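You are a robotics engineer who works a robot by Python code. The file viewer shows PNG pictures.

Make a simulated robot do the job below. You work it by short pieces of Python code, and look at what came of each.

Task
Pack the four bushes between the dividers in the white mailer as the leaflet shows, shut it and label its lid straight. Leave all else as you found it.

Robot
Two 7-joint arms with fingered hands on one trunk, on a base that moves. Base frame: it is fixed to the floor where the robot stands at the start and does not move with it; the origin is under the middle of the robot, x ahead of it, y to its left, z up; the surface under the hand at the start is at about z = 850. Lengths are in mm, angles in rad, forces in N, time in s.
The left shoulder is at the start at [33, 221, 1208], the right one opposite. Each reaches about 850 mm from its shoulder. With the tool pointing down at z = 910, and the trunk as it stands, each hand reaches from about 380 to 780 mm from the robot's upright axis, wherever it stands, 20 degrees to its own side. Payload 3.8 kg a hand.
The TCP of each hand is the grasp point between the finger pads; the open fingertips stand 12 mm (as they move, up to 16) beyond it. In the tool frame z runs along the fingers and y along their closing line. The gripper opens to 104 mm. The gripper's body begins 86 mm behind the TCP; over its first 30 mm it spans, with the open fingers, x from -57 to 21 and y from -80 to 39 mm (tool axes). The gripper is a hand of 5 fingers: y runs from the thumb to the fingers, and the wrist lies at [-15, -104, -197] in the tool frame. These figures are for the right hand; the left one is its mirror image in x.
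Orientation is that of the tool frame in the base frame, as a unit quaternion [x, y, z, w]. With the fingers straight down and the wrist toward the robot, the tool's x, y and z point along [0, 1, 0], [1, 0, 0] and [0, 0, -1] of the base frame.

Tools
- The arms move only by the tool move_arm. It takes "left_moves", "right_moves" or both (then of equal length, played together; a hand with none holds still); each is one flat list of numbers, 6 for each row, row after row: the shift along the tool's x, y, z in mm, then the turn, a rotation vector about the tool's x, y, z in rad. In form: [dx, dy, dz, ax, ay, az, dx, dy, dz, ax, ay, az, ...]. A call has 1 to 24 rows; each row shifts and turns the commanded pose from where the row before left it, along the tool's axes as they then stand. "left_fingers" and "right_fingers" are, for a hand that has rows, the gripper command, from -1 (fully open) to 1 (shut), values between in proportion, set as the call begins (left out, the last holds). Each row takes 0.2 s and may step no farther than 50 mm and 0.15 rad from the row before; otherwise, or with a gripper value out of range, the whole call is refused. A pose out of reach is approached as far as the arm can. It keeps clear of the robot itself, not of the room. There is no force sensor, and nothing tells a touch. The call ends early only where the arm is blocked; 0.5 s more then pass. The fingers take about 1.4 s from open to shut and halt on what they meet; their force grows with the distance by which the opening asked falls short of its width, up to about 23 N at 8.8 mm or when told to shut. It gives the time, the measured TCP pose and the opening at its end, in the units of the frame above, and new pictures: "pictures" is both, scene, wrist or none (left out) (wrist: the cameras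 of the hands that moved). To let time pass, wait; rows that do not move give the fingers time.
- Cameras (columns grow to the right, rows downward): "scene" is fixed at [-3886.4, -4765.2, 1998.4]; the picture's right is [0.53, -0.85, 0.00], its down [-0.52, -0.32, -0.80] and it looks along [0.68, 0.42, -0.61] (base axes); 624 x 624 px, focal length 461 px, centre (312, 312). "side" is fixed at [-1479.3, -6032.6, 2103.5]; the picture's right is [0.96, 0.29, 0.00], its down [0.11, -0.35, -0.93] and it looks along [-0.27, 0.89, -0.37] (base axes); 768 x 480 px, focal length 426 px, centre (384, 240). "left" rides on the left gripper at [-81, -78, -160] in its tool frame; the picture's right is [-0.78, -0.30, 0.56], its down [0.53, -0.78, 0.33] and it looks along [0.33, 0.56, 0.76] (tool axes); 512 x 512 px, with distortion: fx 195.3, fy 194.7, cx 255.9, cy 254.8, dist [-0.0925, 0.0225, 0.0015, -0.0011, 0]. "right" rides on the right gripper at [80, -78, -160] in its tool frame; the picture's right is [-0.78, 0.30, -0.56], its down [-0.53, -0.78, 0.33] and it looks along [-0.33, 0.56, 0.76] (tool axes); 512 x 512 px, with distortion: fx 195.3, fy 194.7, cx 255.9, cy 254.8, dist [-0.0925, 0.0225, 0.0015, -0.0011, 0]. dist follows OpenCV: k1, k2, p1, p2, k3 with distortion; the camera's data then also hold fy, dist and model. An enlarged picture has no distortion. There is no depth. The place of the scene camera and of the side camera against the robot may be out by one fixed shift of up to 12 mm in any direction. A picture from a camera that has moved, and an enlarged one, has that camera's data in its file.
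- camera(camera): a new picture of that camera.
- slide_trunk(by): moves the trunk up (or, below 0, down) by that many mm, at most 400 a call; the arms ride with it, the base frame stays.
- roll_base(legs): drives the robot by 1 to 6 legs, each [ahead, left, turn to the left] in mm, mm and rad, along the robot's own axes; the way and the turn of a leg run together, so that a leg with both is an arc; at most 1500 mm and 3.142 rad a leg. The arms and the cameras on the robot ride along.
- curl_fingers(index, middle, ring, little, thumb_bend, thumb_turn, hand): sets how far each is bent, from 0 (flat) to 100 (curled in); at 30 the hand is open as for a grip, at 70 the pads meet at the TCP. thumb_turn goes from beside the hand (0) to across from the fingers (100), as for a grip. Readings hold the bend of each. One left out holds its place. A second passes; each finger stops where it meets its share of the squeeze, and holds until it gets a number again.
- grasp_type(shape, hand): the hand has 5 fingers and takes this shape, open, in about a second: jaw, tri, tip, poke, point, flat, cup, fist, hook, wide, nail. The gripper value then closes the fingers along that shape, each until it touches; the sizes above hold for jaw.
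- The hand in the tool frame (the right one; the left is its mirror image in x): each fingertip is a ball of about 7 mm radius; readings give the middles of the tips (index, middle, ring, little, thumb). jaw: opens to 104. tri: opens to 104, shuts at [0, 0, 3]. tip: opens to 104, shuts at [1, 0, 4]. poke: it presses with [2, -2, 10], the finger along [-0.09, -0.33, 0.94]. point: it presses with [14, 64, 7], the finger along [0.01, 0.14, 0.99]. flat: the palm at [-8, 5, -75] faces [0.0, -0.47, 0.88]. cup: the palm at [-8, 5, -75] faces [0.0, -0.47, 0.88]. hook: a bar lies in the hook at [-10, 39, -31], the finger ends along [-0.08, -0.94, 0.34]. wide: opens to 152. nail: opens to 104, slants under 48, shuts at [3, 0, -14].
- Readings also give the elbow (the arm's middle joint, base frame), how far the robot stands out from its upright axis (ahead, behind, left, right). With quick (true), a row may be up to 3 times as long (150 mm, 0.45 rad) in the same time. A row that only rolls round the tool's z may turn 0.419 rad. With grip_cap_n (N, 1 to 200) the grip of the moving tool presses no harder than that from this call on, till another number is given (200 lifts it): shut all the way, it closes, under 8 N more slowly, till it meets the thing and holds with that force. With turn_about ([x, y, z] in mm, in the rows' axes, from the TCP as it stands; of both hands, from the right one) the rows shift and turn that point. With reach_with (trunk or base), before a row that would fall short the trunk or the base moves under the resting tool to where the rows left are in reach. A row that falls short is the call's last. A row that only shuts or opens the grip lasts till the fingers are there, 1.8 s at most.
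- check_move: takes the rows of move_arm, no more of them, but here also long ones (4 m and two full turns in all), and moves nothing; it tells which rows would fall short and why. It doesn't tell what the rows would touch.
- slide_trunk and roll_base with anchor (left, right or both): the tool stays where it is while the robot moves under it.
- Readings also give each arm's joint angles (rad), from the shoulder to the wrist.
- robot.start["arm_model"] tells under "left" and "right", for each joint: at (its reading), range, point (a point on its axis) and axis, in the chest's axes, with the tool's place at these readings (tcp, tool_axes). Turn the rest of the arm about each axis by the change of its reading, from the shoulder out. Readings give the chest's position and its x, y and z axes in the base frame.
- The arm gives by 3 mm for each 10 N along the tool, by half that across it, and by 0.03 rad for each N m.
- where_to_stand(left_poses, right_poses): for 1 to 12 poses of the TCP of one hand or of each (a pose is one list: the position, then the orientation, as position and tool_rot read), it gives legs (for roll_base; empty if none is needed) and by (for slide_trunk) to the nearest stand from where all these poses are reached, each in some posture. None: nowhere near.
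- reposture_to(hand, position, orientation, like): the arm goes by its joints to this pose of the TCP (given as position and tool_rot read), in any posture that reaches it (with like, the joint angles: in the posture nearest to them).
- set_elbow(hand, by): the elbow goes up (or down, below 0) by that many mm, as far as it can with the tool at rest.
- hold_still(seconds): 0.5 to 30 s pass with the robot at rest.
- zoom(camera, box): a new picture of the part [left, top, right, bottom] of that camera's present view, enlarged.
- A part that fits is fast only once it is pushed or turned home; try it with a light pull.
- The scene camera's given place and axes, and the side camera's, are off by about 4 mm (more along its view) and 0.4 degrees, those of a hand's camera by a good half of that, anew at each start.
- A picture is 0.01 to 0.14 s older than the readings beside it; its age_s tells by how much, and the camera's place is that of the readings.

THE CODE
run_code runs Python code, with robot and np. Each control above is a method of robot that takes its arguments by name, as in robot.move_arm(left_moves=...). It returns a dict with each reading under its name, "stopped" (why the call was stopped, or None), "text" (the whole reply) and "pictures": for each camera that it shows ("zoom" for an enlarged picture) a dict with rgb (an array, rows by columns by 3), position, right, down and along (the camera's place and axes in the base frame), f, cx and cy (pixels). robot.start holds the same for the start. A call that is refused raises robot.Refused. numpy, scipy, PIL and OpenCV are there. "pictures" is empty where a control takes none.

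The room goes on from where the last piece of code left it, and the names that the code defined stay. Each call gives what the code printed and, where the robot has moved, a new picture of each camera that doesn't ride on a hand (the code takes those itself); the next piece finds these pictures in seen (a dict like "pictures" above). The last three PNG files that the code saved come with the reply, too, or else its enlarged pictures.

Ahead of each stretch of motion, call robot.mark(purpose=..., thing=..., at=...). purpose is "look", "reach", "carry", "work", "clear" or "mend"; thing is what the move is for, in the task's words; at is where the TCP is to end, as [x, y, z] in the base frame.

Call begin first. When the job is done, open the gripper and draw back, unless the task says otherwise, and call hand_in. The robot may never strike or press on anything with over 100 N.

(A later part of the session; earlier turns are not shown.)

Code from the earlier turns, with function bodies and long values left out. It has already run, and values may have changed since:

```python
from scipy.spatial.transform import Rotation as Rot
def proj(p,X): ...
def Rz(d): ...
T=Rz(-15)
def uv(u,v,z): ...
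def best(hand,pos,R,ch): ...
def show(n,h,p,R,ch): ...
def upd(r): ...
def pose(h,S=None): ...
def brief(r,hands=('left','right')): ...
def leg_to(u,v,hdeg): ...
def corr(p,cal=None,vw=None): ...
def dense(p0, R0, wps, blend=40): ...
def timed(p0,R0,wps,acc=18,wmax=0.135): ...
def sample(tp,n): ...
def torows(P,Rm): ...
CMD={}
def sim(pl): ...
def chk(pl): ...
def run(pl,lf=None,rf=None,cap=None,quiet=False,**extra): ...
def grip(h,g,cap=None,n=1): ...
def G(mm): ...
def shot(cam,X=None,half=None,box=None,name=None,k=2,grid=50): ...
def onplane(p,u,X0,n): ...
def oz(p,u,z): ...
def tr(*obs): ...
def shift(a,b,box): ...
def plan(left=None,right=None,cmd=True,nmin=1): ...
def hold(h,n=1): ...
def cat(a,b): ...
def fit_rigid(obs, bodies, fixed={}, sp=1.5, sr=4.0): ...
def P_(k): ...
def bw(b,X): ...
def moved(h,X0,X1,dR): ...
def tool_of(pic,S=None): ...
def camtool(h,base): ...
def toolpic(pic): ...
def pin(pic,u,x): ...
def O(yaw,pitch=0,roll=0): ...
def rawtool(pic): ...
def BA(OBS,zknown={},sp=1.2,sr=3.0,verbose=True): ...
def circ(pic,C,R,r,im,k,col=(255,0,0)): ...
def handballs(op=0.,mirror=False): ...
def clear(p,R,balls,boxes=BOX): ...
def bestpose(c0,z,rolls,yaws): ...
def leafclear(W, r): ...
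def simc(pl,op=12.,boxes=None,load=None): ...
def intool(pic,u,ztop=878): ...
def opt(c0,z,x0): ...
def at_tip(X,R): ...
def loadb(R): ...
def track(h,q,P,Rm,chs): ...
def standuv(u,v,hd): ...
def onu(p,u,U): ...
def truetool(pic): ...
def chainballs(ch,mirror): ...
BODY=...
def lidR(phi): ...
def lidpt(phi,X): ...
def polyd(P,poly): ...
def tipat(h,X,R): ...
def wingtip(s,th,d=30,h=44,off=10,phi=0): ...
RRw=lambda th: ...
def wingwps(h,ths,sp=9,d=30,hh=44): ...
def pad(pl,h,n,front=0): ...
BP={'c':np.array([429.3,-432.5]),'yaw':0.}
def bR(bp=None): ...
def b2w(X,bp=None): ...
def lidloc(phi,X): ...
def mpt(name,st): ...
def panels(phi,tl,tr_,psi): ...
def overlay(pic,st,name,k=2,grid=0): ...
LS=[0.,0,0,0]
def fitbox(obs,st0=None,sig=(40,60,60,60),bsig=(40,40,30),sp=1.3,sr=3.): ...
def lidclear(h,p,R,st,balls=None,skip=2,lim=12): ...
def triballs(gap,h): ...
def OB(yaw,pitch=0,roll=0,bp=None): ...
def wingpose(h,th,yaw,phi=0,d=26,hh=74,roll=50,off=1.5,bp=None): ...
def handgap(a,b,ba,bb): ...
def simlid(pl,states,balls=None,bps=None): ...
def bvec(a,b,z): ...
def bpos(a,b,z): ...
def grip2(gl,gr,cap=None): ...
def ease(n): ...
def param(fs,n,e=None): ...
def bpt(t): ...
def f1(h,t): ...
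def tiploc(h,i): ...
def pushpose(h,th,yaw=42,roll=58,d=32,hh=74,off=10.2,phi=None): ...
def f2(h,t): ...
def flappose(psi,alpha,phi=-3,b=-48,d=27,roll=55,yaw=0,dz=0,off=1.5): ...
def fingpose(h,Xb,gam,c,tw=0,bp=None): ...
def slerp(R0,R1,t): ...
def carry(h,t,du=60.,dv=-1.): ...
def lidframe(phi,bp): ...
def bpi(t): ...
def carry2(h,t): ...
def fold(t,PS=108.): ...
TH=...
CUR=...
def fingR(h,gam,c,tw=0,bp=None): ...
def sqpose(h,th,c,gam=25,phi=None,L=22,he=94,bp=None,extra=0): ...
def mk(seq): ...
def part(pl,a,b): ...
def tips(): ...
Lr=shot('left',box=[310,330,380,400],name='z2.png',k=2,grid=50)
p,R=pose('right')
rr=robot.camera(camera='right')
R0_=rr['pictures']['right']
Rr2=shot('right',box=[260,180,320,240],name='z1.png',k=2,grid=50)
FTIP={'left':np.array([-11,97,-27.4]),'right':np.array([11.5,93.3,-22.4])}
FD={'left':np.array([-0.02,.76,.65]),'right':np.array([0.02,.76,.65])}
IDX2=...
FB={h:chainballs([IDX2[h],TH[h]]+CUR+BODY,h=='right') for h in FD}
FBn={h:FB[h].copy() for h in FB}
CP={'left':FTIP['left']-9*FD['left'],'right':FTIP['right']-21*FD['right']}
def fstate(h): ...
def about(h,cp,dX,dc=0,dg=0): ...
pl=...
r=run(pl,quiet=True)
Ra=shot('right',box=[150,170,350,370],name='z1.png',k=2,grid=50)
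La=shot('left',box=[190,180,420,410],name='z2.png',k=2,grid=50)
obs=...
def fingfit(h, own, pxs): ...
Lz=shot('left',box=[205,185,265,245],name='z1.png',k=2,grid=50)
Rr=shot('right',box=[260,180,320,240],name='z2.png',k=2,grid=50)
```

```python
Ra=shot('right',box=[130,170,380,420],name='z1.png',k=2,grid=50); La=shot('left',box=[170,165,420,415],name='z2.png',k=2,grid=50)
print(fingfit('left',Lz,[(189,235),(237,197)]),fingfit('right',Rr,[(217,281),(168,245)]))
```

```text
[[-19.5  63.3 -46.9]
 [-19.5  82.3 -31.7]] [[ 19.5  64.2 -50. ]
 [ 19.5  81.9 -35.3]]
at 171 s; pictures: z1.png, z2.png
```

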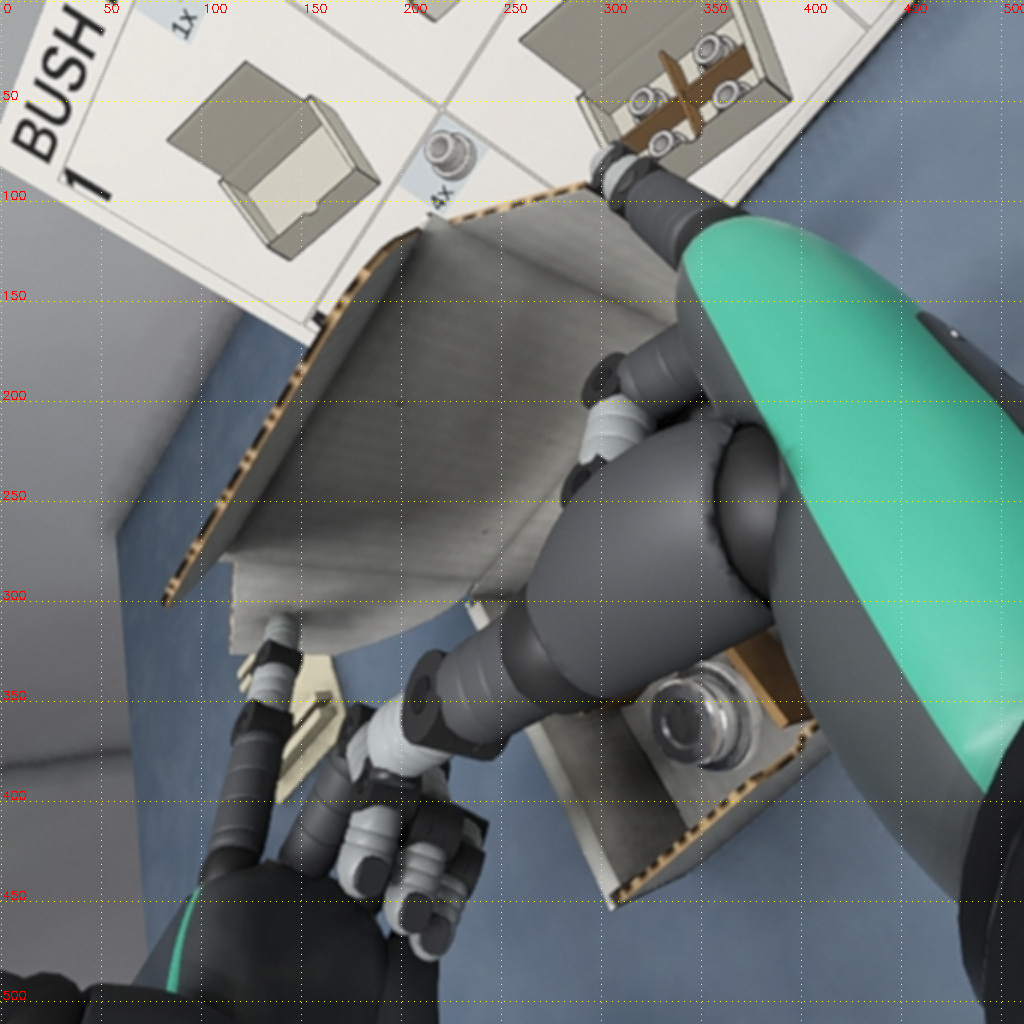

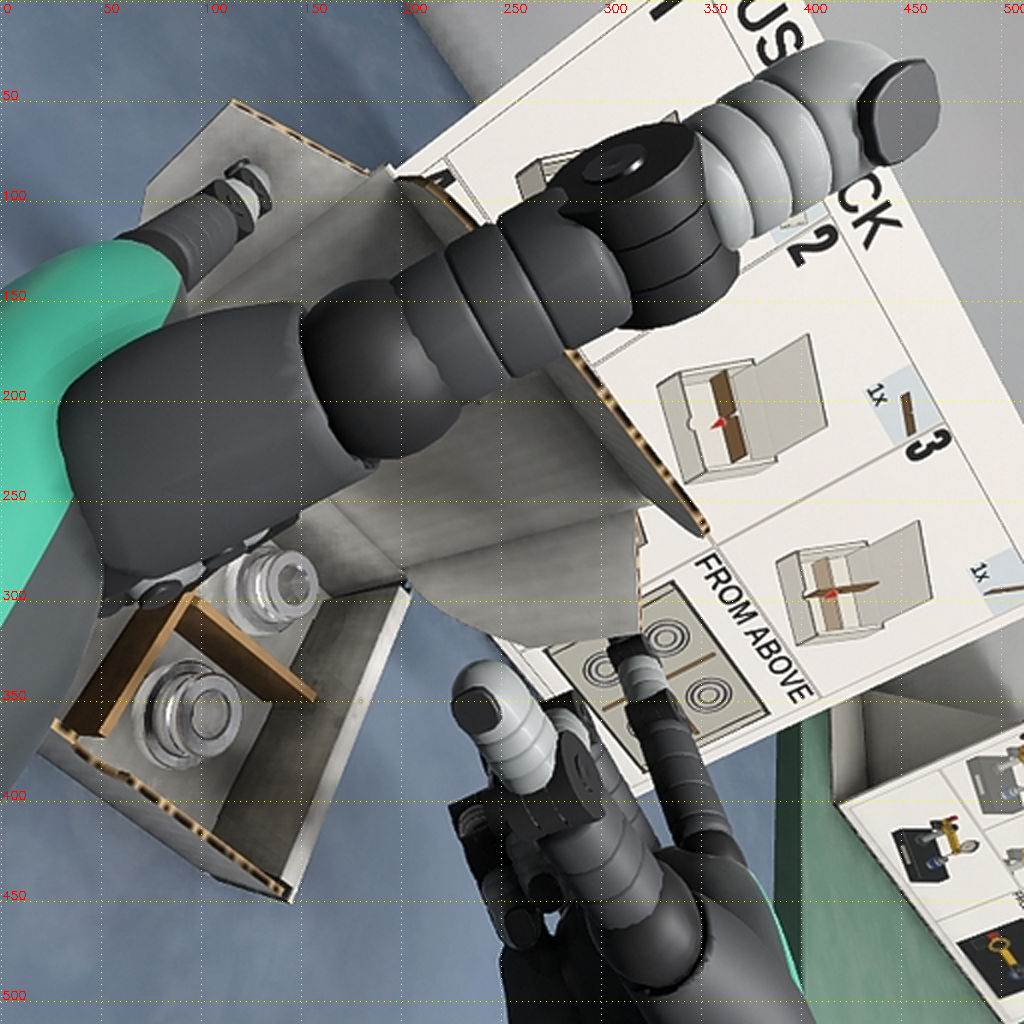

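```python
LS[1]=12; LS[2]=35
obs=[(Ra,(305,456),'oFL'),(Ra,(232,301),'oBL'),(Ra,(215,110),('lid',-78,124)),(Ra,(109,280),('lid',78,124)),(Ra,(115,326),('wL',43,102)),(Ra,(85,303),('flap',61,44)),(Ra,(294,95),('wR',43,102)),
     (La,(147,452),'oFR'),(La,(205,295),'oBR'),(La,(116,53),('wL',43,102)),(La,(319,316),('wR',43,102)),(La,(353,268),('flap',-61,44)),(La,(195,85),('lid',78,124))]
fitbox(obs,sig=(10,30,30,5))
FTIP={'left':np.array([-11,95.5,-21.5]),'right':np.array([11.5,95.3,-24])}
for h,w in(('left','wL'),('right','wR')):
    p,R=pose(h); X=T.T@(p+R@FTIP[h]); o,e1,e2,nn,_=panels(*LS)[w]; D=X-o
    print(h,'tip d,h,off',np.round([D@e1,D@e2,D@nn],1),'box',(bR().T@(X-np.r_[BP['c'],0])).round(1),'edge',mpt((w,43,95,3),LS).round(1),fstate(h))
overlay(Ra,LS,'z1.png'); overlay(La,LS,'z2.png')
```

```text
res [1.3 1.4 1.5 0.  0.5 0.6 0.8 0.6 1.5 0.5 2.1 0.3 1. ]
box [ 424.7 -421.8    2.3] phi,wL,wR,flap [-7.6 10.7 39.5 56.6] [[1.0, -0.6, -1.5, -0.0, 4.0, 0.3], [-0.1, -0.2, -0.3, -0.2, -0.2, -1.3]]
left tip d,h,off [21.1 88.2 -8.6] box [ 62.1  97.1 996.1] edge [  70.3  120.8 1001.8] (array([ 54.2, 102.4, 999.3]), 'gam', np.float64(23.8), 'c', np.float64(5.9))
right tip d,h,off [39.8 88.8 14.1] box [  60.2 -117.7  996.9] edge [  50.5 -113.1 1004.5] (array([  40.8, -115.2, 1004.3]), 'gam', np.float64(24.4), 'c', np.float64(5.7))
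at 171 s; pictures: z1.png, z2.png
```

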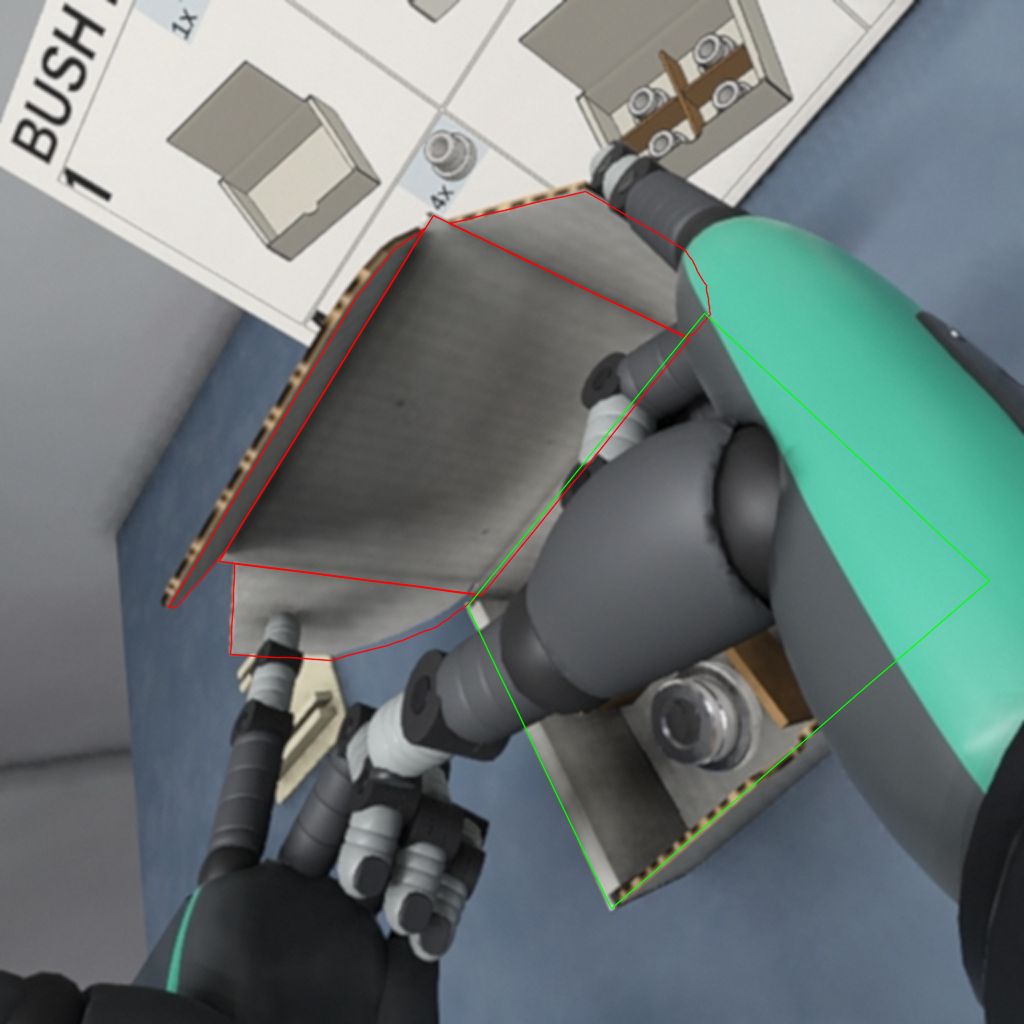

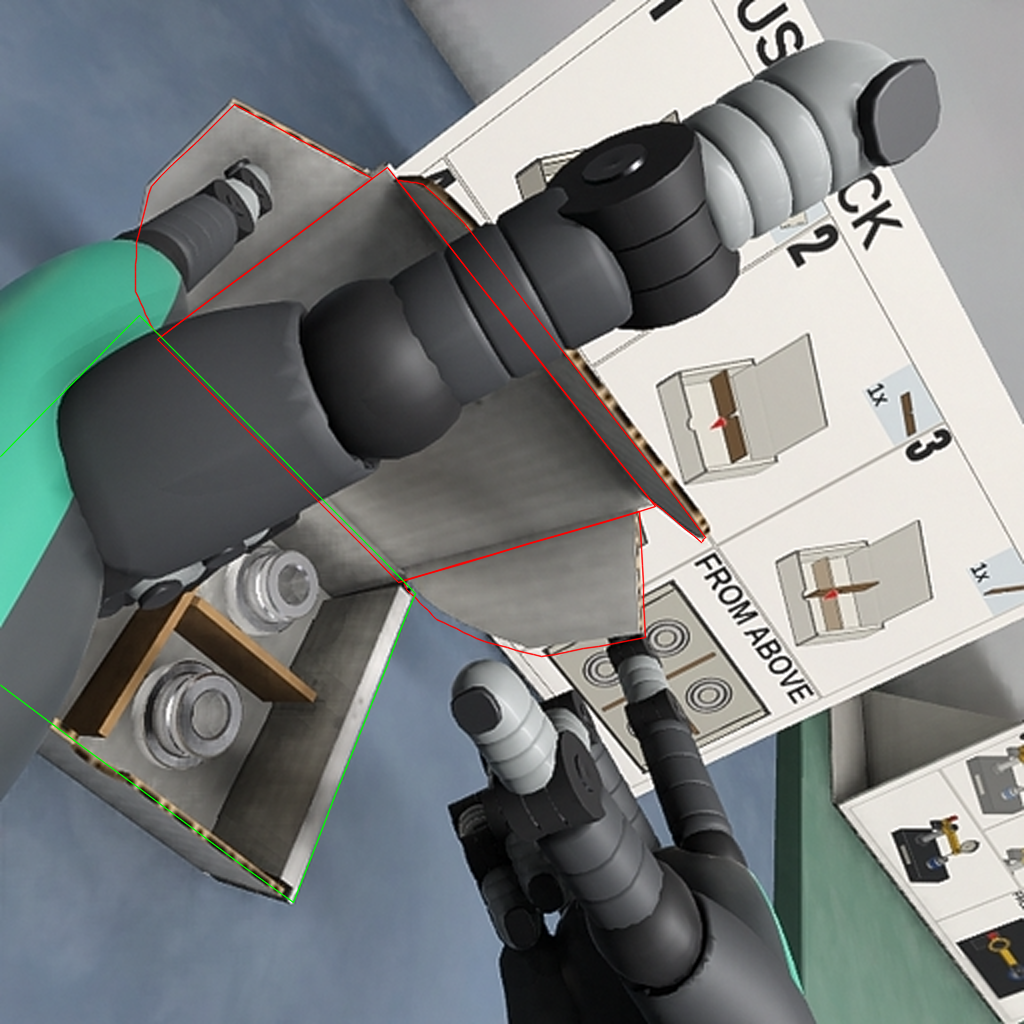

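```python
FTIP={'left':np.array([-11,95.4,-22.5]),'right':np.array([11.5,95.4,-23.5])}; FD={'left':np.array([-0.02,.775,.63]),'right':np.array([0.02,.775,.63])}
for h in FD: FD[h]/=np.linalg.norm(FD[h])
IDX2={h:[((-11,*FTIP[h][1:]),7.2),((-11,*(FTIP[h]-17.5*FD[h])[1:]),7.8),((-11,*(FTIP[h]-42*FD[h])[1:]),8.7),((-9,27,-77),11)] for h in FD}
FB={h:chainballs([IDX2[h],TH[h]]+CUR+BODY,h=='right') for h in FD}; FBn={h:FB[h].copy() for h in FB}
for h in FBn: FBn[h][:10,3]=-50
C0={'left':15,'right':12}; W0={'left':LS[1],'right':LS[2]}
def tipwp(h,Xb,R): return T@b2w(Xb)-R@FTIP[h],R
seat={h:sqpose(h,W0[h],C0[h],L=24,he=95,extra=-4) for h in W0}; print({h:seat[h][2].round(1) for h in seat})
pL,RL=CMD['left']; pR,RR=CMD['right']; R1=seat['left'][1]; X1=seat['left'][2]
plA=plan(left=[(*tipwp('left',(53,108,998),slerp(RL,R1,.15)),12),(*tipwp('left',(55,138,998),slerp(RL,R1,.6)),18),(*tipwp('left',X1+[-6,8,2],R1),18),(seat['left'][0],R1,10)],
         right=[(pR+bvec(3,-7,0),slerp(RR,seat['right'][1],.3),6),(seat['right'][0],seat['right'][1],6)])
for h in plA:
    for p,R in zip(*plA[h]): print(h,(bR().T@(T.T@(p+R@FTIP[h])-np.r_[BP['c'],0])).round(0),lidclear(h,p,R,LS,FB[h]))
sim(plA)
```

```text
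{'left': array([ 93.3, 125.8, 991.8]), 'right': array([  73.4, -119.4,  994.3])}
left [ 64.  97. 995.] {'wL': (-0.2, 'idx0')}
left [ 59. 102. 996.] {'wL': (3.7, 'idx0')}
left [ 55. 109. 998.] {'wL': (6.5, 'idx0')}
left [ 54. 122. 998.] {'wL': (5.6, 'idx0')}
left [ 59. 134. 997.] {'wL': (8.7, 'idx0')}
left [ 76. 135. 995.] {'wL': (8.3, 'idx1')}
left [ 89. 131. 993.] {'wL': (7.7, 'idx4')}
left [ 93. 126. 992.] {'wL': (3.4, 'idx6')}
right [  61. -115.  995.] {'wR': (-4.2, 'idx3')}
right [  62. -116.  995.] {'wR': (-3.2, 'idx3')}
right [  65. -118.  995.] {'wR': (-1.4, 'idx4')}
right [  67. -119.  995.] {'wR': (-0.2, 'idx4')}
right [  69. -119.  995.] {'wR': (1.2, 'idx4')}
right [  70. -120.  995.] {'wR': (2.3, 'idx6')}
right [  72. -120.  995.] {'wR': (2.8, 'idx6')}
right [  73. -119.  994.] {'wR': (3.4, 'idx6')}
left rows 7 ik err 0.0 margin 0.28 j 4 elbow low [ 26. -70. 958.] end [ 30. -17. 992.] [ 0.42  0.68 -0.56  2.08  0.45 -0.78  2.16]
right rows 7 ik err 0.0 margin 0.32 j 4 elbow low [ -18. -691.  925.] end [  -6. -734.  939.] [ 0.18  0.38 -0.23  2.14  0.54 -0.95  1.71]
at 171 s; pictures: none, as the robot has not moved
```

```python
plA=plan(left=[(*tipwp('left',(53,108,998),slerp(RL,R1,.15)),12),(*tipwp('left',(55,138,998),slerp(RL,R1,.6)),18),(*tipwp('left',X1+[-6,8,2],R1),18),(seat['left'][0],R1,10)],
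         right=[(pR+bvec(1,-9,0),RR,6),(seat['right'][0]+bvec(0,-2,0),seat['right'][1],6)])
robot.mark(purpose='mend',thing='side wings of the mailer lid',at=seat['left'][0].round(0).tolist())
r=run(plA,quiet=True)
for h in('left','right'): print(r[h+'_fingertips'][0],r[h+'_bend'])
Ra=shot('right',box=[130,170,380,420],name='z1.png',k=2,grid=50); La=shot('left',box=[170,165,420,415],name='z2.png',k=2,grid=50)
overlay(Ra,LS,'z1.png',grid=50); overlay(La,LS,'z2.png',grid=50)
Sd=shot('side',X=uv(470,-430,970),half=16,name='z3.png',k=1,grid=0)
```

```text
left rows 7 err uvz [-1.4 -2.1 -0.4] rot err deg [-0.25 -0.09 -0.01]
right rows 7 err uvz [-0.2 -0.1  0.5] rot err deg [ 0.17 -0.2  -0.14]
[-11.5, 97.3, -25.7] [0.0, 95.0, 95.0, 95.0, 34.0, 1.0]
[11.5, 99.0, -26.8] [0.0, 95.0, 95.0, 96.0, 30.0, 97.0]
at 173 s; pictures: scene, side, z1.png, z2.png, z3.png
```

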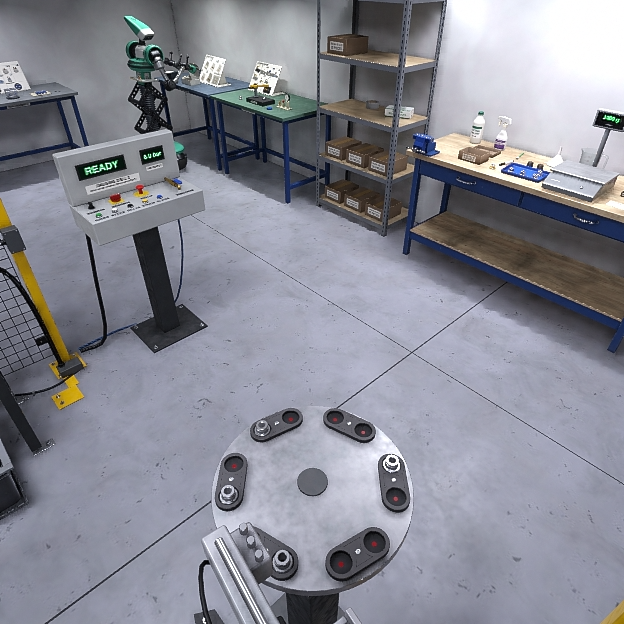

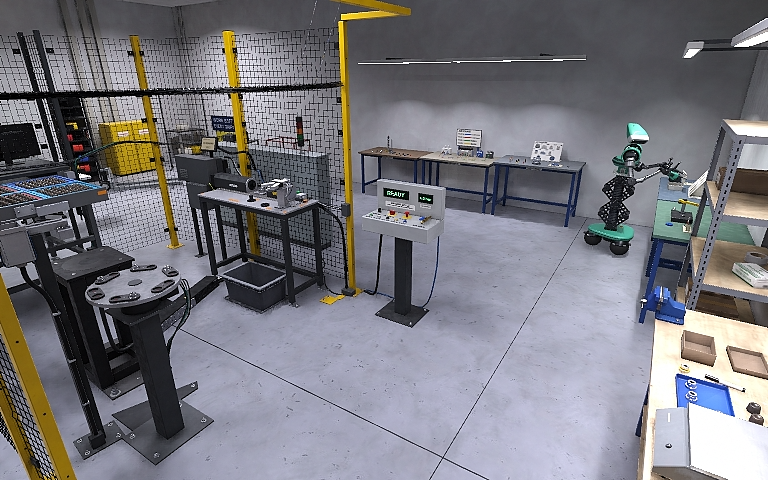

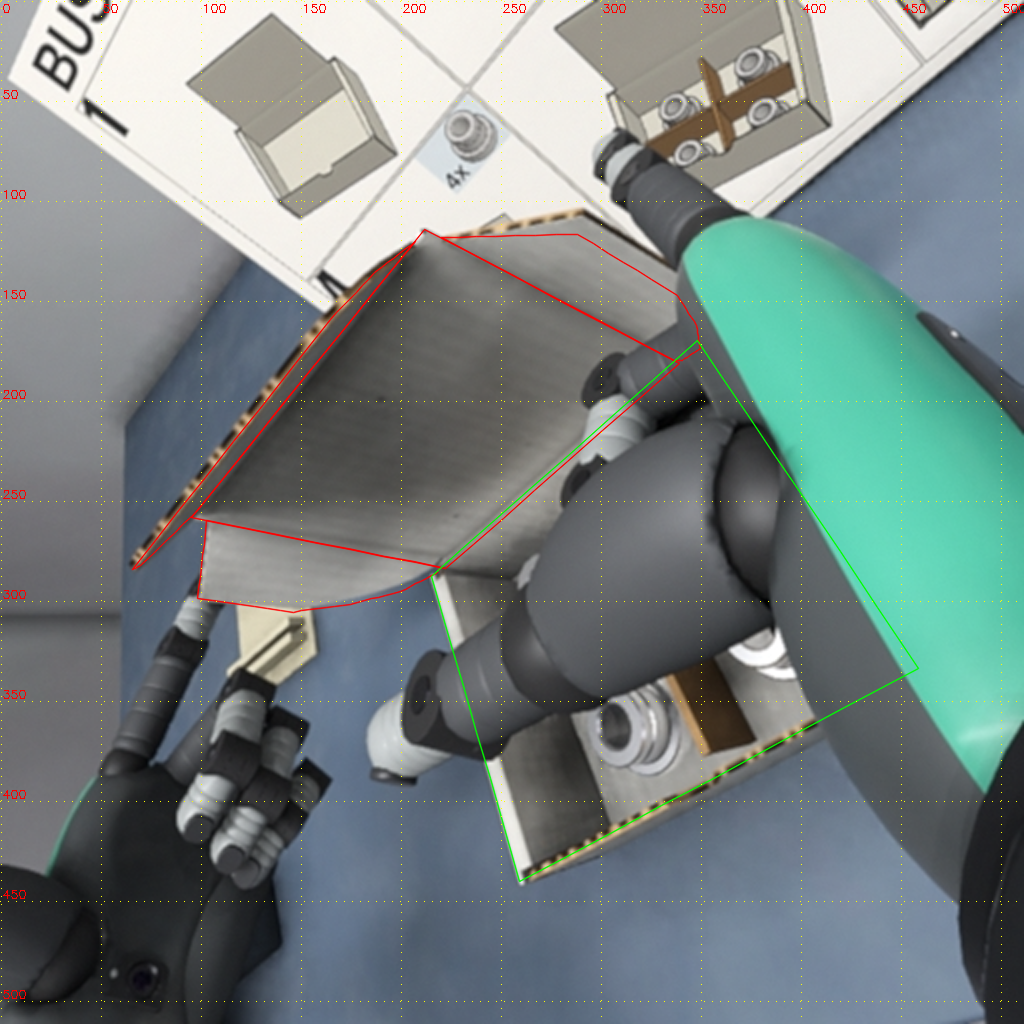

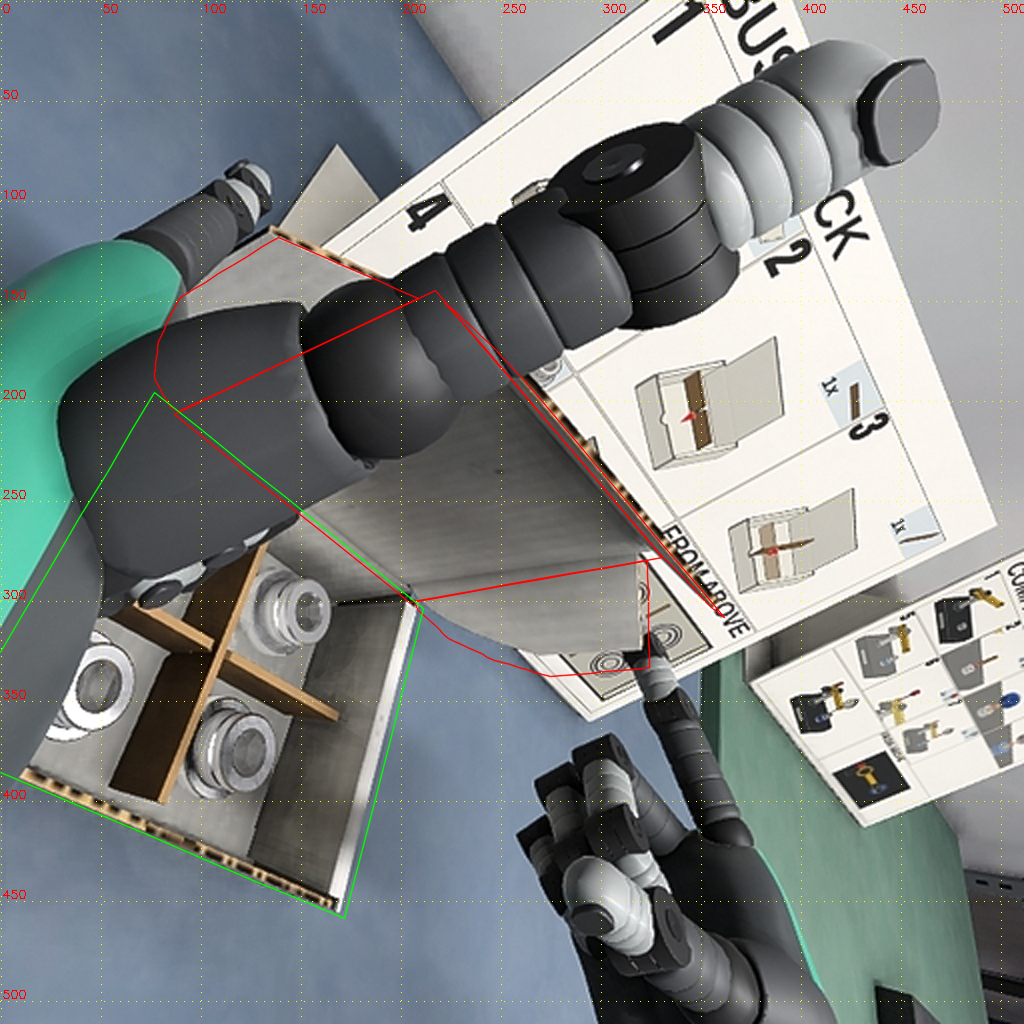

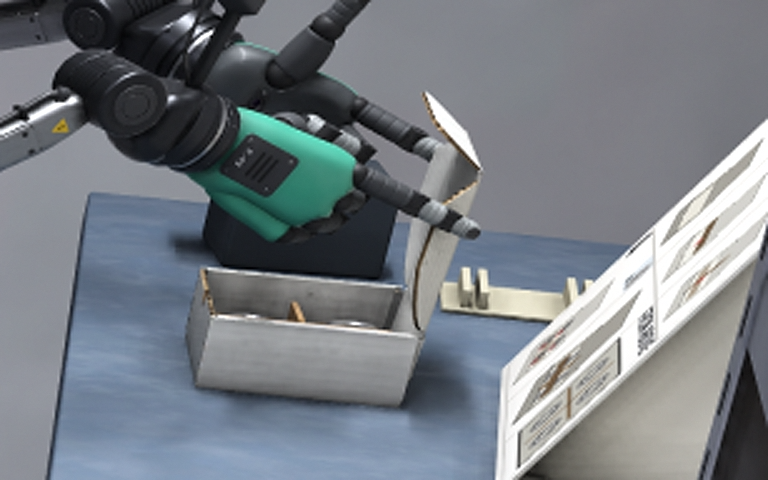

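```python
obs2=[(Ra,(260,442),'oFL'),(Ra,(215,287),'oBL'),(Ra,(212,117),('lid',-78,124)),(Ra,(96,258),('lid',78,124)),(Ra,(99,299),('wL',43,102)),(Ra,(67,284),('flap',61,44)),(Ra,(292,107),('wR',43,102)),
     (La,(169,456),'oFR'),(La,(208,299),'oBR'),(La,(135,117),('wL',43,102)),(La,(319,325),('wR',43,102)),(La,(358,305),('flap',-61,44)),(La,(327,276),('lid',-78,124))]
fitbox(obs+obs2,sig=(10,30,30,5))
W0={'left':LS[1],'right':LS[2]}
for h,w in(('left','wL'),('right','wR')):
    p,R=CMD[h]; X=T.T@(p+R@FTIP[h]); print(h,'tip',(bR().T@(X-np.r_[BP['c'],0])).round(1),'edge',mpt((w,43,95,3),LS).round(1))
```

```text
res [1.3 1.6 0.8 0.3 0.9 0.5 2.9 0.6 1.5 0.4 3.4 0.1 1.  1.1 0.5 1.4 0.2 0.2
 0.4 0.9 0.4 1.9 0.6 1.8 0.4 0.3]
box [ 425.  -421.3    2.3] phi,wL,wR,flap [-7.6 11.  32.9 56.3] [[0.9, -1.2, -1.4, 0.4, 3.6, -0.2], [1.1, 0.5, -0.9, -2.5, 3.6, 0.1], [-0.3, -0.6, -0.7, -0.1, -0.5, -1.9], [-0.7, 0.1, 0.3, 0.2, -0.7, -0.4]]
left tip [ 93.  125.3 991.8] edge [  70.   120.8 1001.9]
right tip [  73.  -122.   994.3] edge [  54.5 -115.7 1003.9]
at 173 s; pictures: none, as the robot has not moved
```

```python
LL=23.5
X=sqpose('left',78,13,L=LL,he=95)[2]; o,e1,e2,nn,_=panels(LS[0],78,78,0)['wL']; D=b2w(X)-o; SQD,SQH=D@e1,D@e2; print(SQD,SQH,D@nn)
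BP0={'c':BP['c'].copy(),'yaw':BP['yaw']}; BP1={'c':np.array([431.,-427.]),'yaw':0.}
steps=[(11,33,-1,0,0),(11,35,3,0,0),(12,42,5,.05,0),(15,50,5,.12,0),(21,57,5,.25,0),(29,62,5,.42,0),(38,66,5,.6,0),(48,70,5,.75,0),(58,73,5,.87,0),(68,76,5,.95,0),(78,78,5.5,1,0),(84,84,7,1,5),(90,90,8,1,11),(95,95,9,1,16),(97,97,9,1,18)]
seq={'left':[],'right':[]}
for a,b,ex,t,dc in steps:
    for h,th in(('left',a),('right',b)):
        c=C0[h]+(13-C0[h])*t+dc; seq[h].append(sqpose(h,th,c,L=LL,he=95,bp=bpi(t),extra=ex))
plS=mk(seq); sim(plS)
for h in plS: rw=np.array(torows(*plS[h])); print(h,np.linalg.norm(rw[:,:3],axis=1).round(0),np.linalg.norm(rw[:,3:],axis=1).max())
print(min(handgap((a,b),(c,d),FB['left'],FB['right']) for a,b,c,d in zip(*plS['left'],*plS['right'])))
robot.mark(purpose='work',thing='side wings of the mailer lid',at=plS['right'][0][-1].round(0).tolist())
r=run(plS,quiet=True)
for h in('left','right'): print(r[h+'_fingertips'][0],r[h+'_bend'])
BP.update(c=BP1['c'].copy(),yaw=0.); LS[1]=LS[2]=95
Ra=shot('right',box=[150,150,380,380]); La=shot('left',box=[140,150,390,400])
overlay(Ra,LS,'z1.png',grid=50); overlay(La,LS,'z2.png',grid=50)
Sd=shot('side',X=uv(470,-430,970),half=16,name='z3.png',k=1,grid=0)
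```

```text
20.322583851577086 88.13982766639562 9.868248130677772
left rows 15 ik err 0.0 margin 0.36 j 4 elbow low [ 34. -47. 973.] end [  34.   17. 1026.] [ 0.5   0.84 -0.68  2.07  0.96 -0.52  1.86]
right rows 15 ik err 0.0 margin 0.32 j 4 elbow low [ -13. -711.  930.] end [ -11. -762.  950.] [ 0.17  0.48 -0.18  2.09  1.06 -0.87  1.41]
left [2. 4. 3. 2. 4. 5. 6. 7. 8. 8. 8. 7. 9. 7. 3.] 0.10471975511965978
right [5. 5. 6. 6. 4. 3. 2. 2. 1. 2. 2. 7. 9. 7. 3.] 0.10471975511965982
42.3
left rows 15 err uvz [ 0.2  1.3 -0.4] rot err deg [ 0.29 -0.12  0.6 ]
right rows 15 err uvz [ 1.2 -2.8  2.9] rot err deg [-0.3   0.22 -0.73]
[-10.9, 100.8, -31.3] [0.0, 95.0, 95.0, 95.0, 34.0, 1.0]
[11.8, 101.4, -31.3] [0.0, 95.0, 95.0, 96.0, 30.0, 97.0]
at 177 s; pictures: scene, side, z1.png, z2.png, z3.png
```

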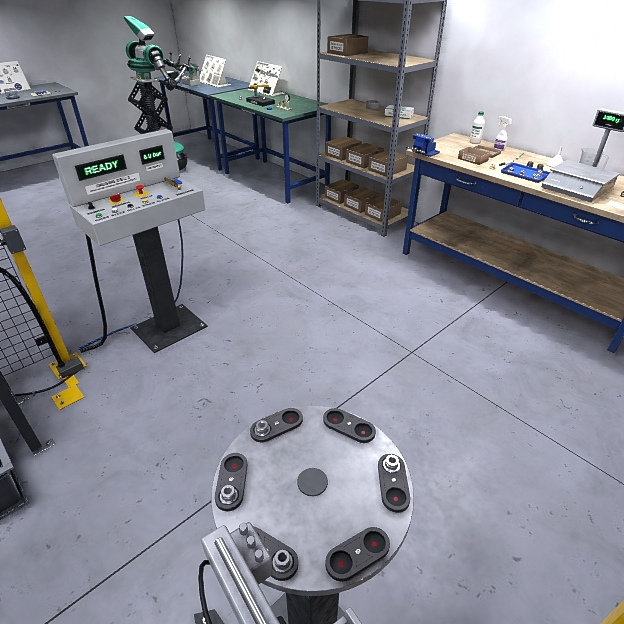

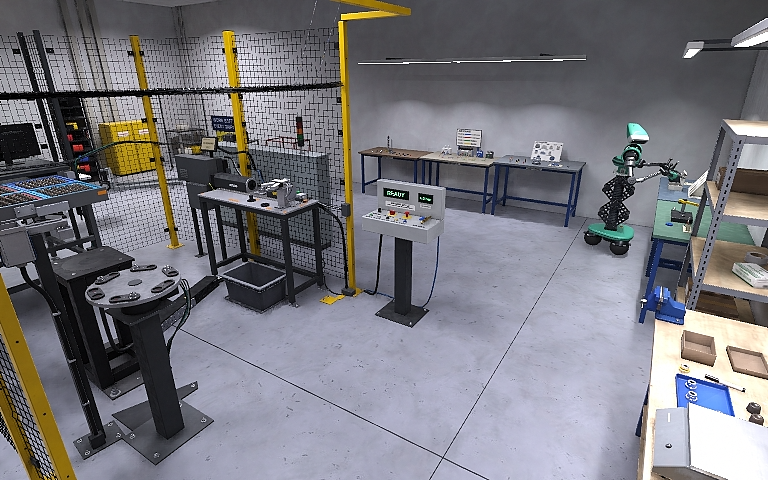

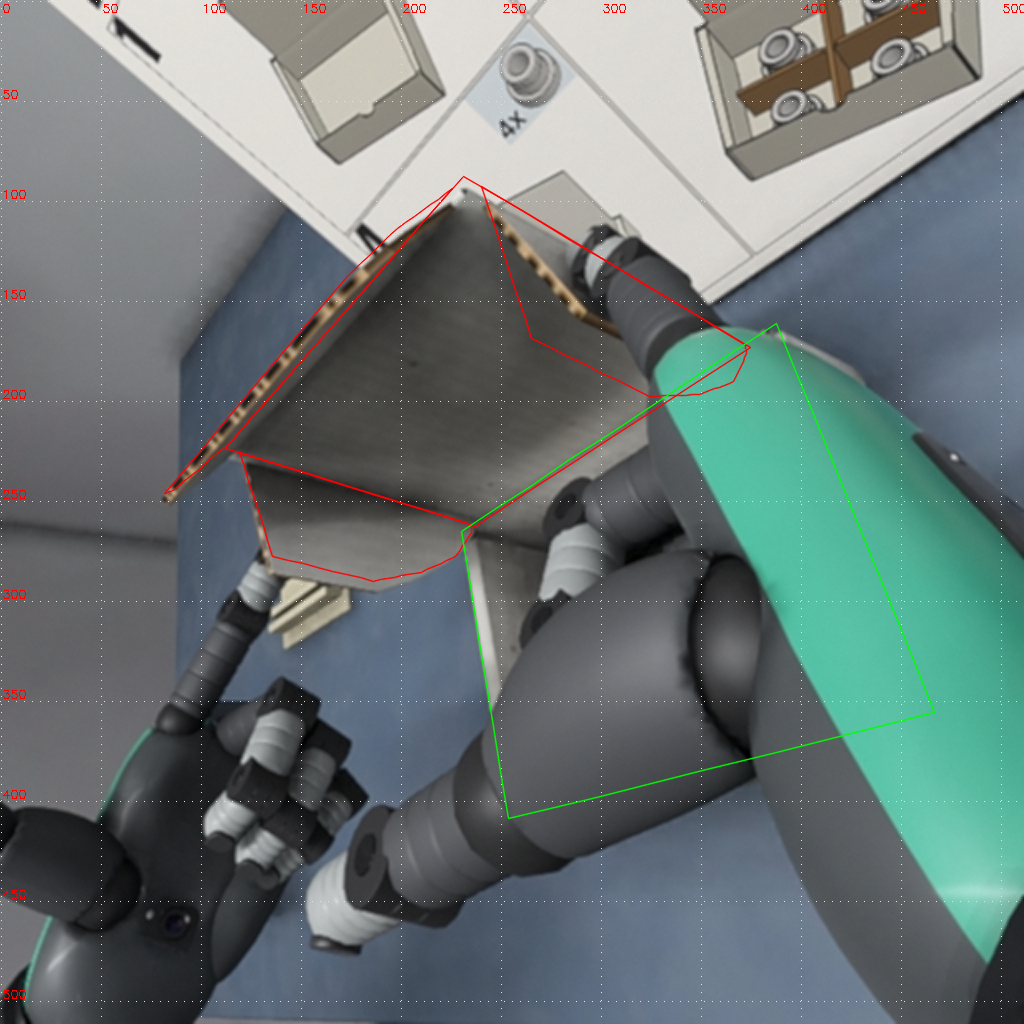

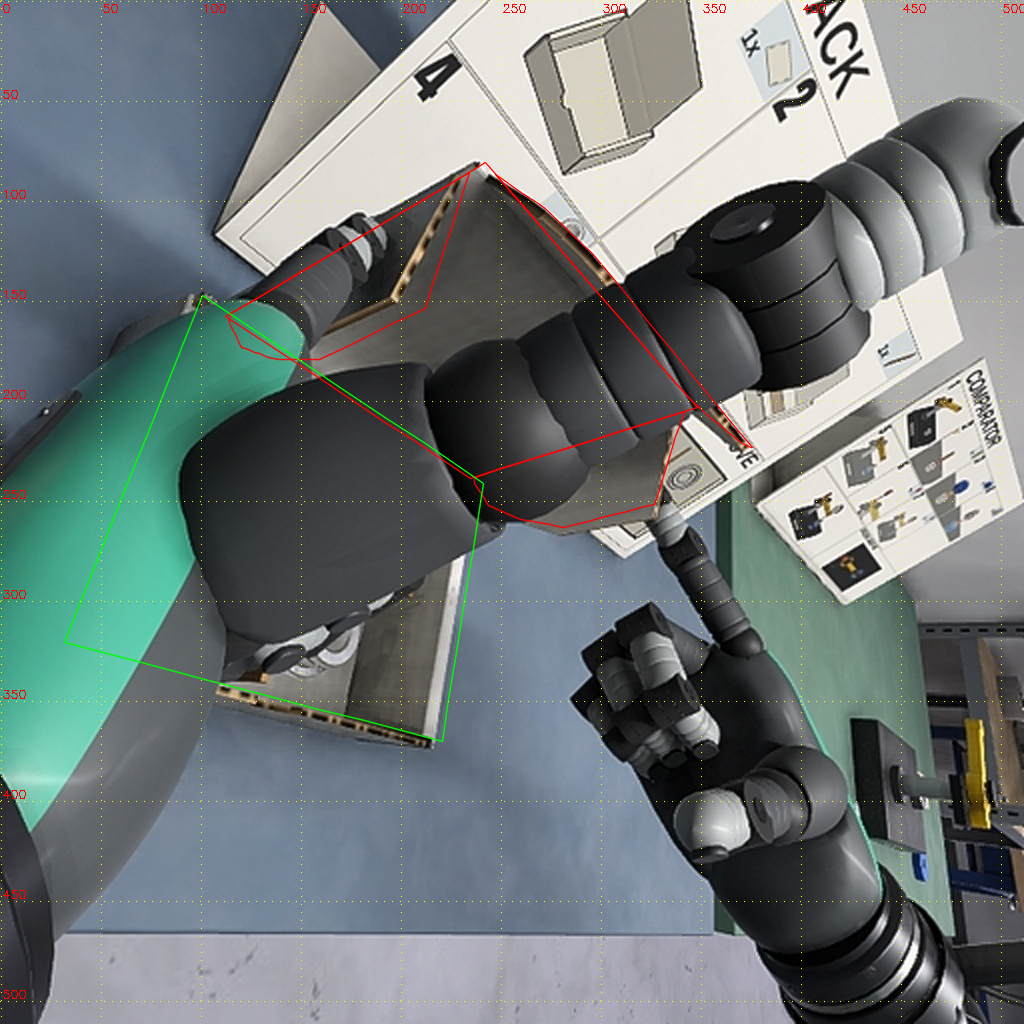

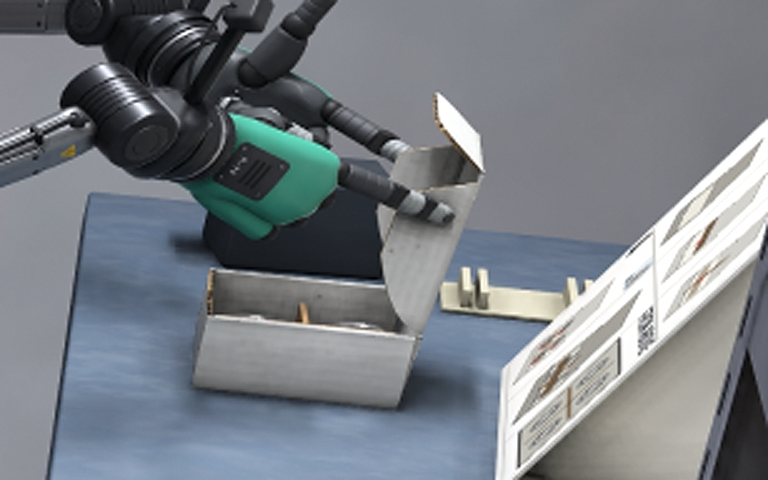

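```python
LS[1]=82; LS[2]=78
obs=[(Ra,(230,269),'oBL'),(Ra,(232,98),('lid',-78,124)),(Ra,(111,227),('lid',78,124)),(Ra,(135,285),('wL',43,102)),(Ra,(85,251),('flap',61,44)),(Ra,(287,159),('wR',43,102)),
     (La,(217,374),'oFR'),(La,(199,152),('wL',43,102)),(La,(325,259),('wR',43,102)),(La,(371,224),('flap',-61,44)),(La,(239,85),('lid',78,124))]
fitbox(obs,sig=(10,30,30,5))
Lz=shot('left',box=[195,180,255,240],name='z1.png',k=2,grid=50); Rr=shot('right',box=[260,180,320,240],name='z2.png',k=2,grid=50)
tips()
```

```text
res [0.5 1.5 1.4 0.8 1.2 0.8 0.5 0.5 3.7 1.5 1.3]
box [ 428.1 -425.2   -0.1] phi,wL,wR,flap [-7.5 88.2 76.  56.3] [[1.2, -0.2, -0.8, 0.2, 2.5, 0.7], [-1.0, -0.2, -0.6, -0.1, -0.6, -0.6]]
left tip tool [-10.9 100.8 -31.3] d,h,off [15.1 87.3  8.3] box [ 59.4  86.8 995.4]
right tip tool [ 11.8 101.4 -31.3] d,h,off [16.2 90.2  9.5] box [ 61.2 -91.1 998.2]
at 177 s; pictures: z1.png, z2.png
```

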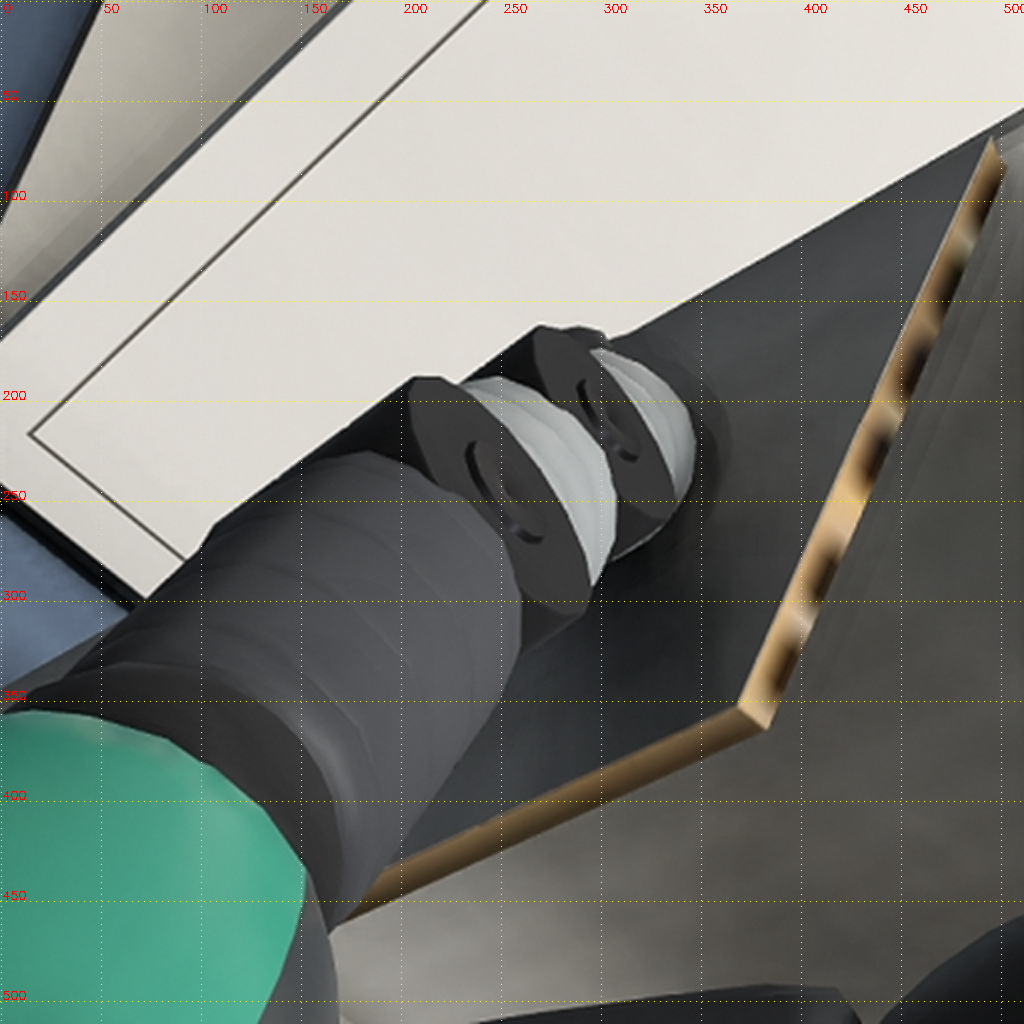

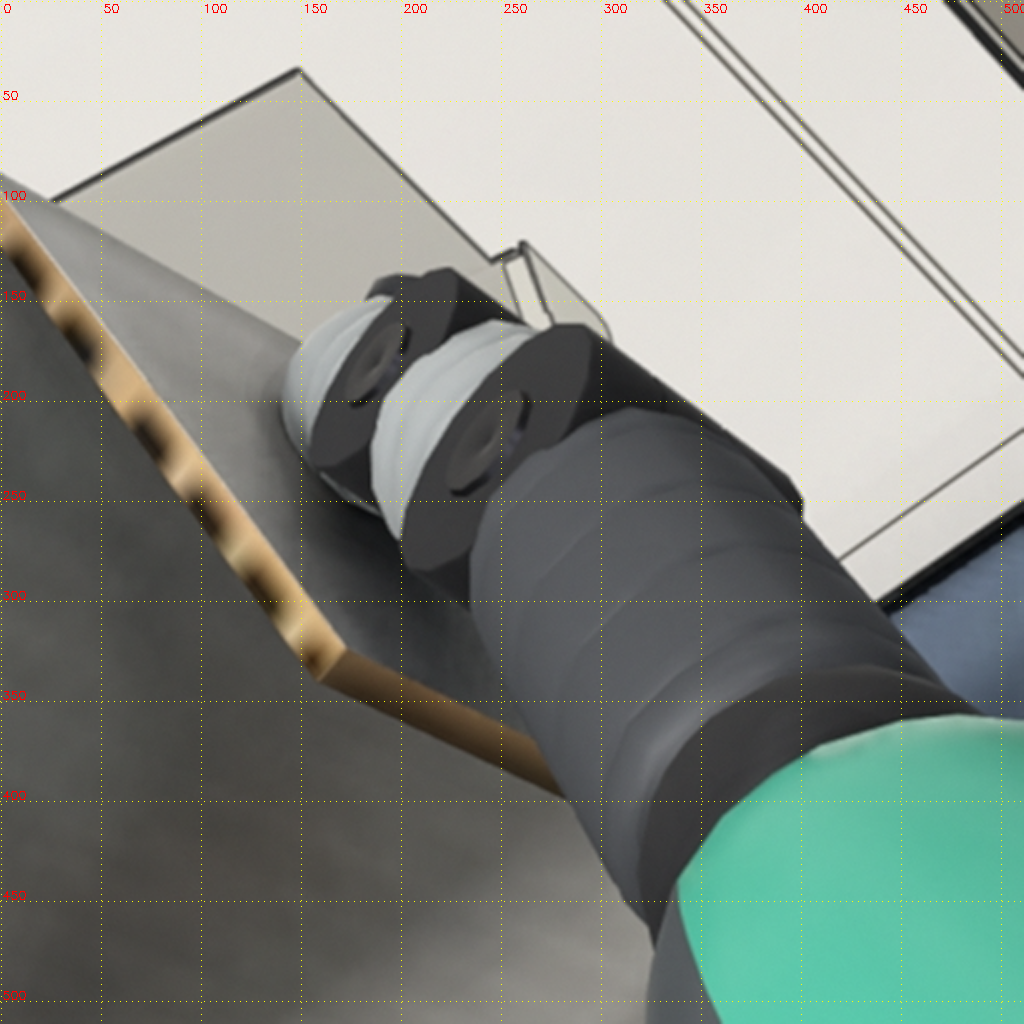

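```python
fl=fingfit('left',Lz,[(252,245),(304,209)]); fr=fingfit('right',Rr,[(244,221),(190,182)]); print(fl,fr)
TL={}
for h,f_ in(('left',fl),('right',fr)):
    d_=f_[1]-f_[0]; d_/=np.linalg.norm(d_); TL[h]=f_[1]+17.5*d_; TL[h][0]=FTIP[h][0]
    p,R=pose(h); X=T.T@(p+R@TL[h]); o,e1,e2,nn,_=panels(*LS)['wL' if h=='left' else 'wR']; D=X-o; print(h,TL[h].round(1),np.round([D@e1,D@e2,D@nn],1))
TL={'left':np.array([-11,100.5,-30.5]),'right':np.array([11.5,101.5,-32])}
def lowpath(h,phi0,phi1,push,dc,dg,down=2,dd=0):
    p,R=CMD[h]; s=1 if h=='left' else -1; X=p+R@TL[h]; o,F0=lidframe(phi0,BP); loc=F0.T@(X-o); ax=T@bR()@np.array([0,1.,0])
    def f(t):
        o,F_=lidframe(phi0+(phi1-phi0)*t,BP); k=min(1,t*3)
        Xn=o+F_@(loc+np.array([-dd*t,-s*push*k,-down*k])); Rn=Rot.from_rotvec(ax*np.radians(dg*t)).as_matrix()@Rz(-s*dc*t)@R
        return Xn-Rn@TL[h],Rn
    return f
for dc,dg in((0,10),(10,10),(10,20),(16,10)):
    fs={'left':lowpath('left',LS[0],62,4,dc,dg),'right':lowpath('right',LS[0],62,8,dc,dg)}; print(dc,dg)
    for t in(.5,.7,.85,1):
        ph=LS[0]+(62-LS[0])*t; print('  ',round(ph),[lidclear(h,*fs[h](t),(ph,92,92,56),FBn[h]) for h in fs])
```

```text
[[-19.5  62.3 -57.9]
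 [-19.5  81.2 -42.8]] [[ 19.5  66.  -57.2]
 [ 19.5  86.1 -41.9]]
left [-11.   94.9 -31.9] [20.6 89.2  7.8]
right [ 11.5 100.  -31.3] [17.5 90.3  8.9]
0 10
   27 [{'wL': (9.9, 'idx10')}, {'wR': (9.7, 'idx10')}]
   41 [{'wL': (10.1, 'idx10'), 'flap': (10.3, 'mid9')}, {'wR': (10.1, 'idx10'), 'flap': (9.8, 'mid9')}]
   52 [{'wL': (8.8, 'idx10'), 'flap': (0.4, 'mid9')}, {'wR': (8.8, 'idx10'), 'flap': (0.0, 'mid9')}]
   62 [{'lid': (8.4, 'idx10'), 'wL': (6.4, 'idx10'), 'flap': (4.5, 'mid9')}, {'lid': (7.8, 'idx10'), 'wR': (6.4, 'idx10'), 'flap': (5.3, 'mid9')}]
10 10
   27 [{'wL': (11.4, 'idx10')}, {'wR': (11.3, 'idx10')}]
   41 [{}, {}]
   52 [{'wL': (11.3, 'idx10'), 'flap': (8.7, 'mid9')}, {'wR': (11.4, 'idx10'), 'flap': (8.1, 'mid9')}]
   62 [{'wL': (10.2, 'idx10'), 'flap': (9.2, 'mid9')}, {'wR': (10.2, 'idx10'), 'flap': (9.6, 'mid9')}]
10 20
   27 [{'wL': (11.6, 'idx10')}, {'wR': (11.6, 'idx10')}]
   41 [{'wL': (11.4, 'idx10'), 'flap': (9.7, 'mid9')}, {'wR': (11.5, 'idx10'), 'flap': (8.9, 'mid9')}]
   52 [{'wL': (10.1, 'idx10'), 'flap': (7.5, 'mid9')}, {'wR': (10.1, 'idx10'), 'flap': (7.6, 'mid9')}]
   62 [{'lid': (11.9, 'idx10'), 'wL': (9.1, 'idx10')}, {'lid': (11.6, 'idx10'), 'wR': (9.0, 'idx10')}]
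16 10
   27 [{}, {}]
   41 [{}, {}]
   52 [{}, {}]
   62 [{}, {}]
at 177 s; pictures: none, as the robot has not moved
```

```python
pl=param({'left':lowpath('left',LS[0],28,4.5,6,5,dd=2),'right':lowpath('right',LS[0],28,8,6,5,dd=2)},9); sim(pl)
robot.mark(purpose='work',thing='lid of the white mailer',at=pl['right'][0][-1].round(0).tolist())
r=run(pl,quiet=True)
for h in('left','right'): print(r[h+'_fingertips'][0],r[h+'_bend'])
LS[0]=28; LS[1]=LS[2]=92
Ra=shot('right',box=[150,130,380,360]); La=shot('left',box=[140,130,390,380])
overlay(Ra,LS,'z1.png',grid=50); overlay(La,LS,'z2.png',grid=50)
Sd=shot('side',X=uv(450,-430,950),half=16,name='z3.png',k=1,grid=0)
```

```text
left rows 9 ik err 0.0 margin 0.34 j 4 elbow low [  34.   18. 1028.] end [  14.   46. 1053.] [ 0.46  1.   -0.71  2.17  1.2  -0.48  1.75]
right rows 9 ik err 0.0 margin 0.33 j 4 elbow low [ -10. -772.  956.] end [ -39. -792.  963.] [ 0.06  0.6  -0.15  2.19  1.22 -0.9   1.4 ]
left rows 9 err uvz [-0.9  0.1 -1.5] rot err deg [ 0.26 -0.15  0.05]
right rows 9 err uvz [ 1.4 -1.8  0.3] rot err deg [ 0.1  -0.02 -0.45]
[-17.3, 98.8, -29.1] [0.0, 95.0, 95.0, 95.0, 34.0, 1.0]
[18.4, 97.2, -26.6] [0.0, 95.0, 95.0, 96.0, 30.0, 97.0]
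at 180 s; pictures: scene, side, z1.png, z2.png, z3.png
```

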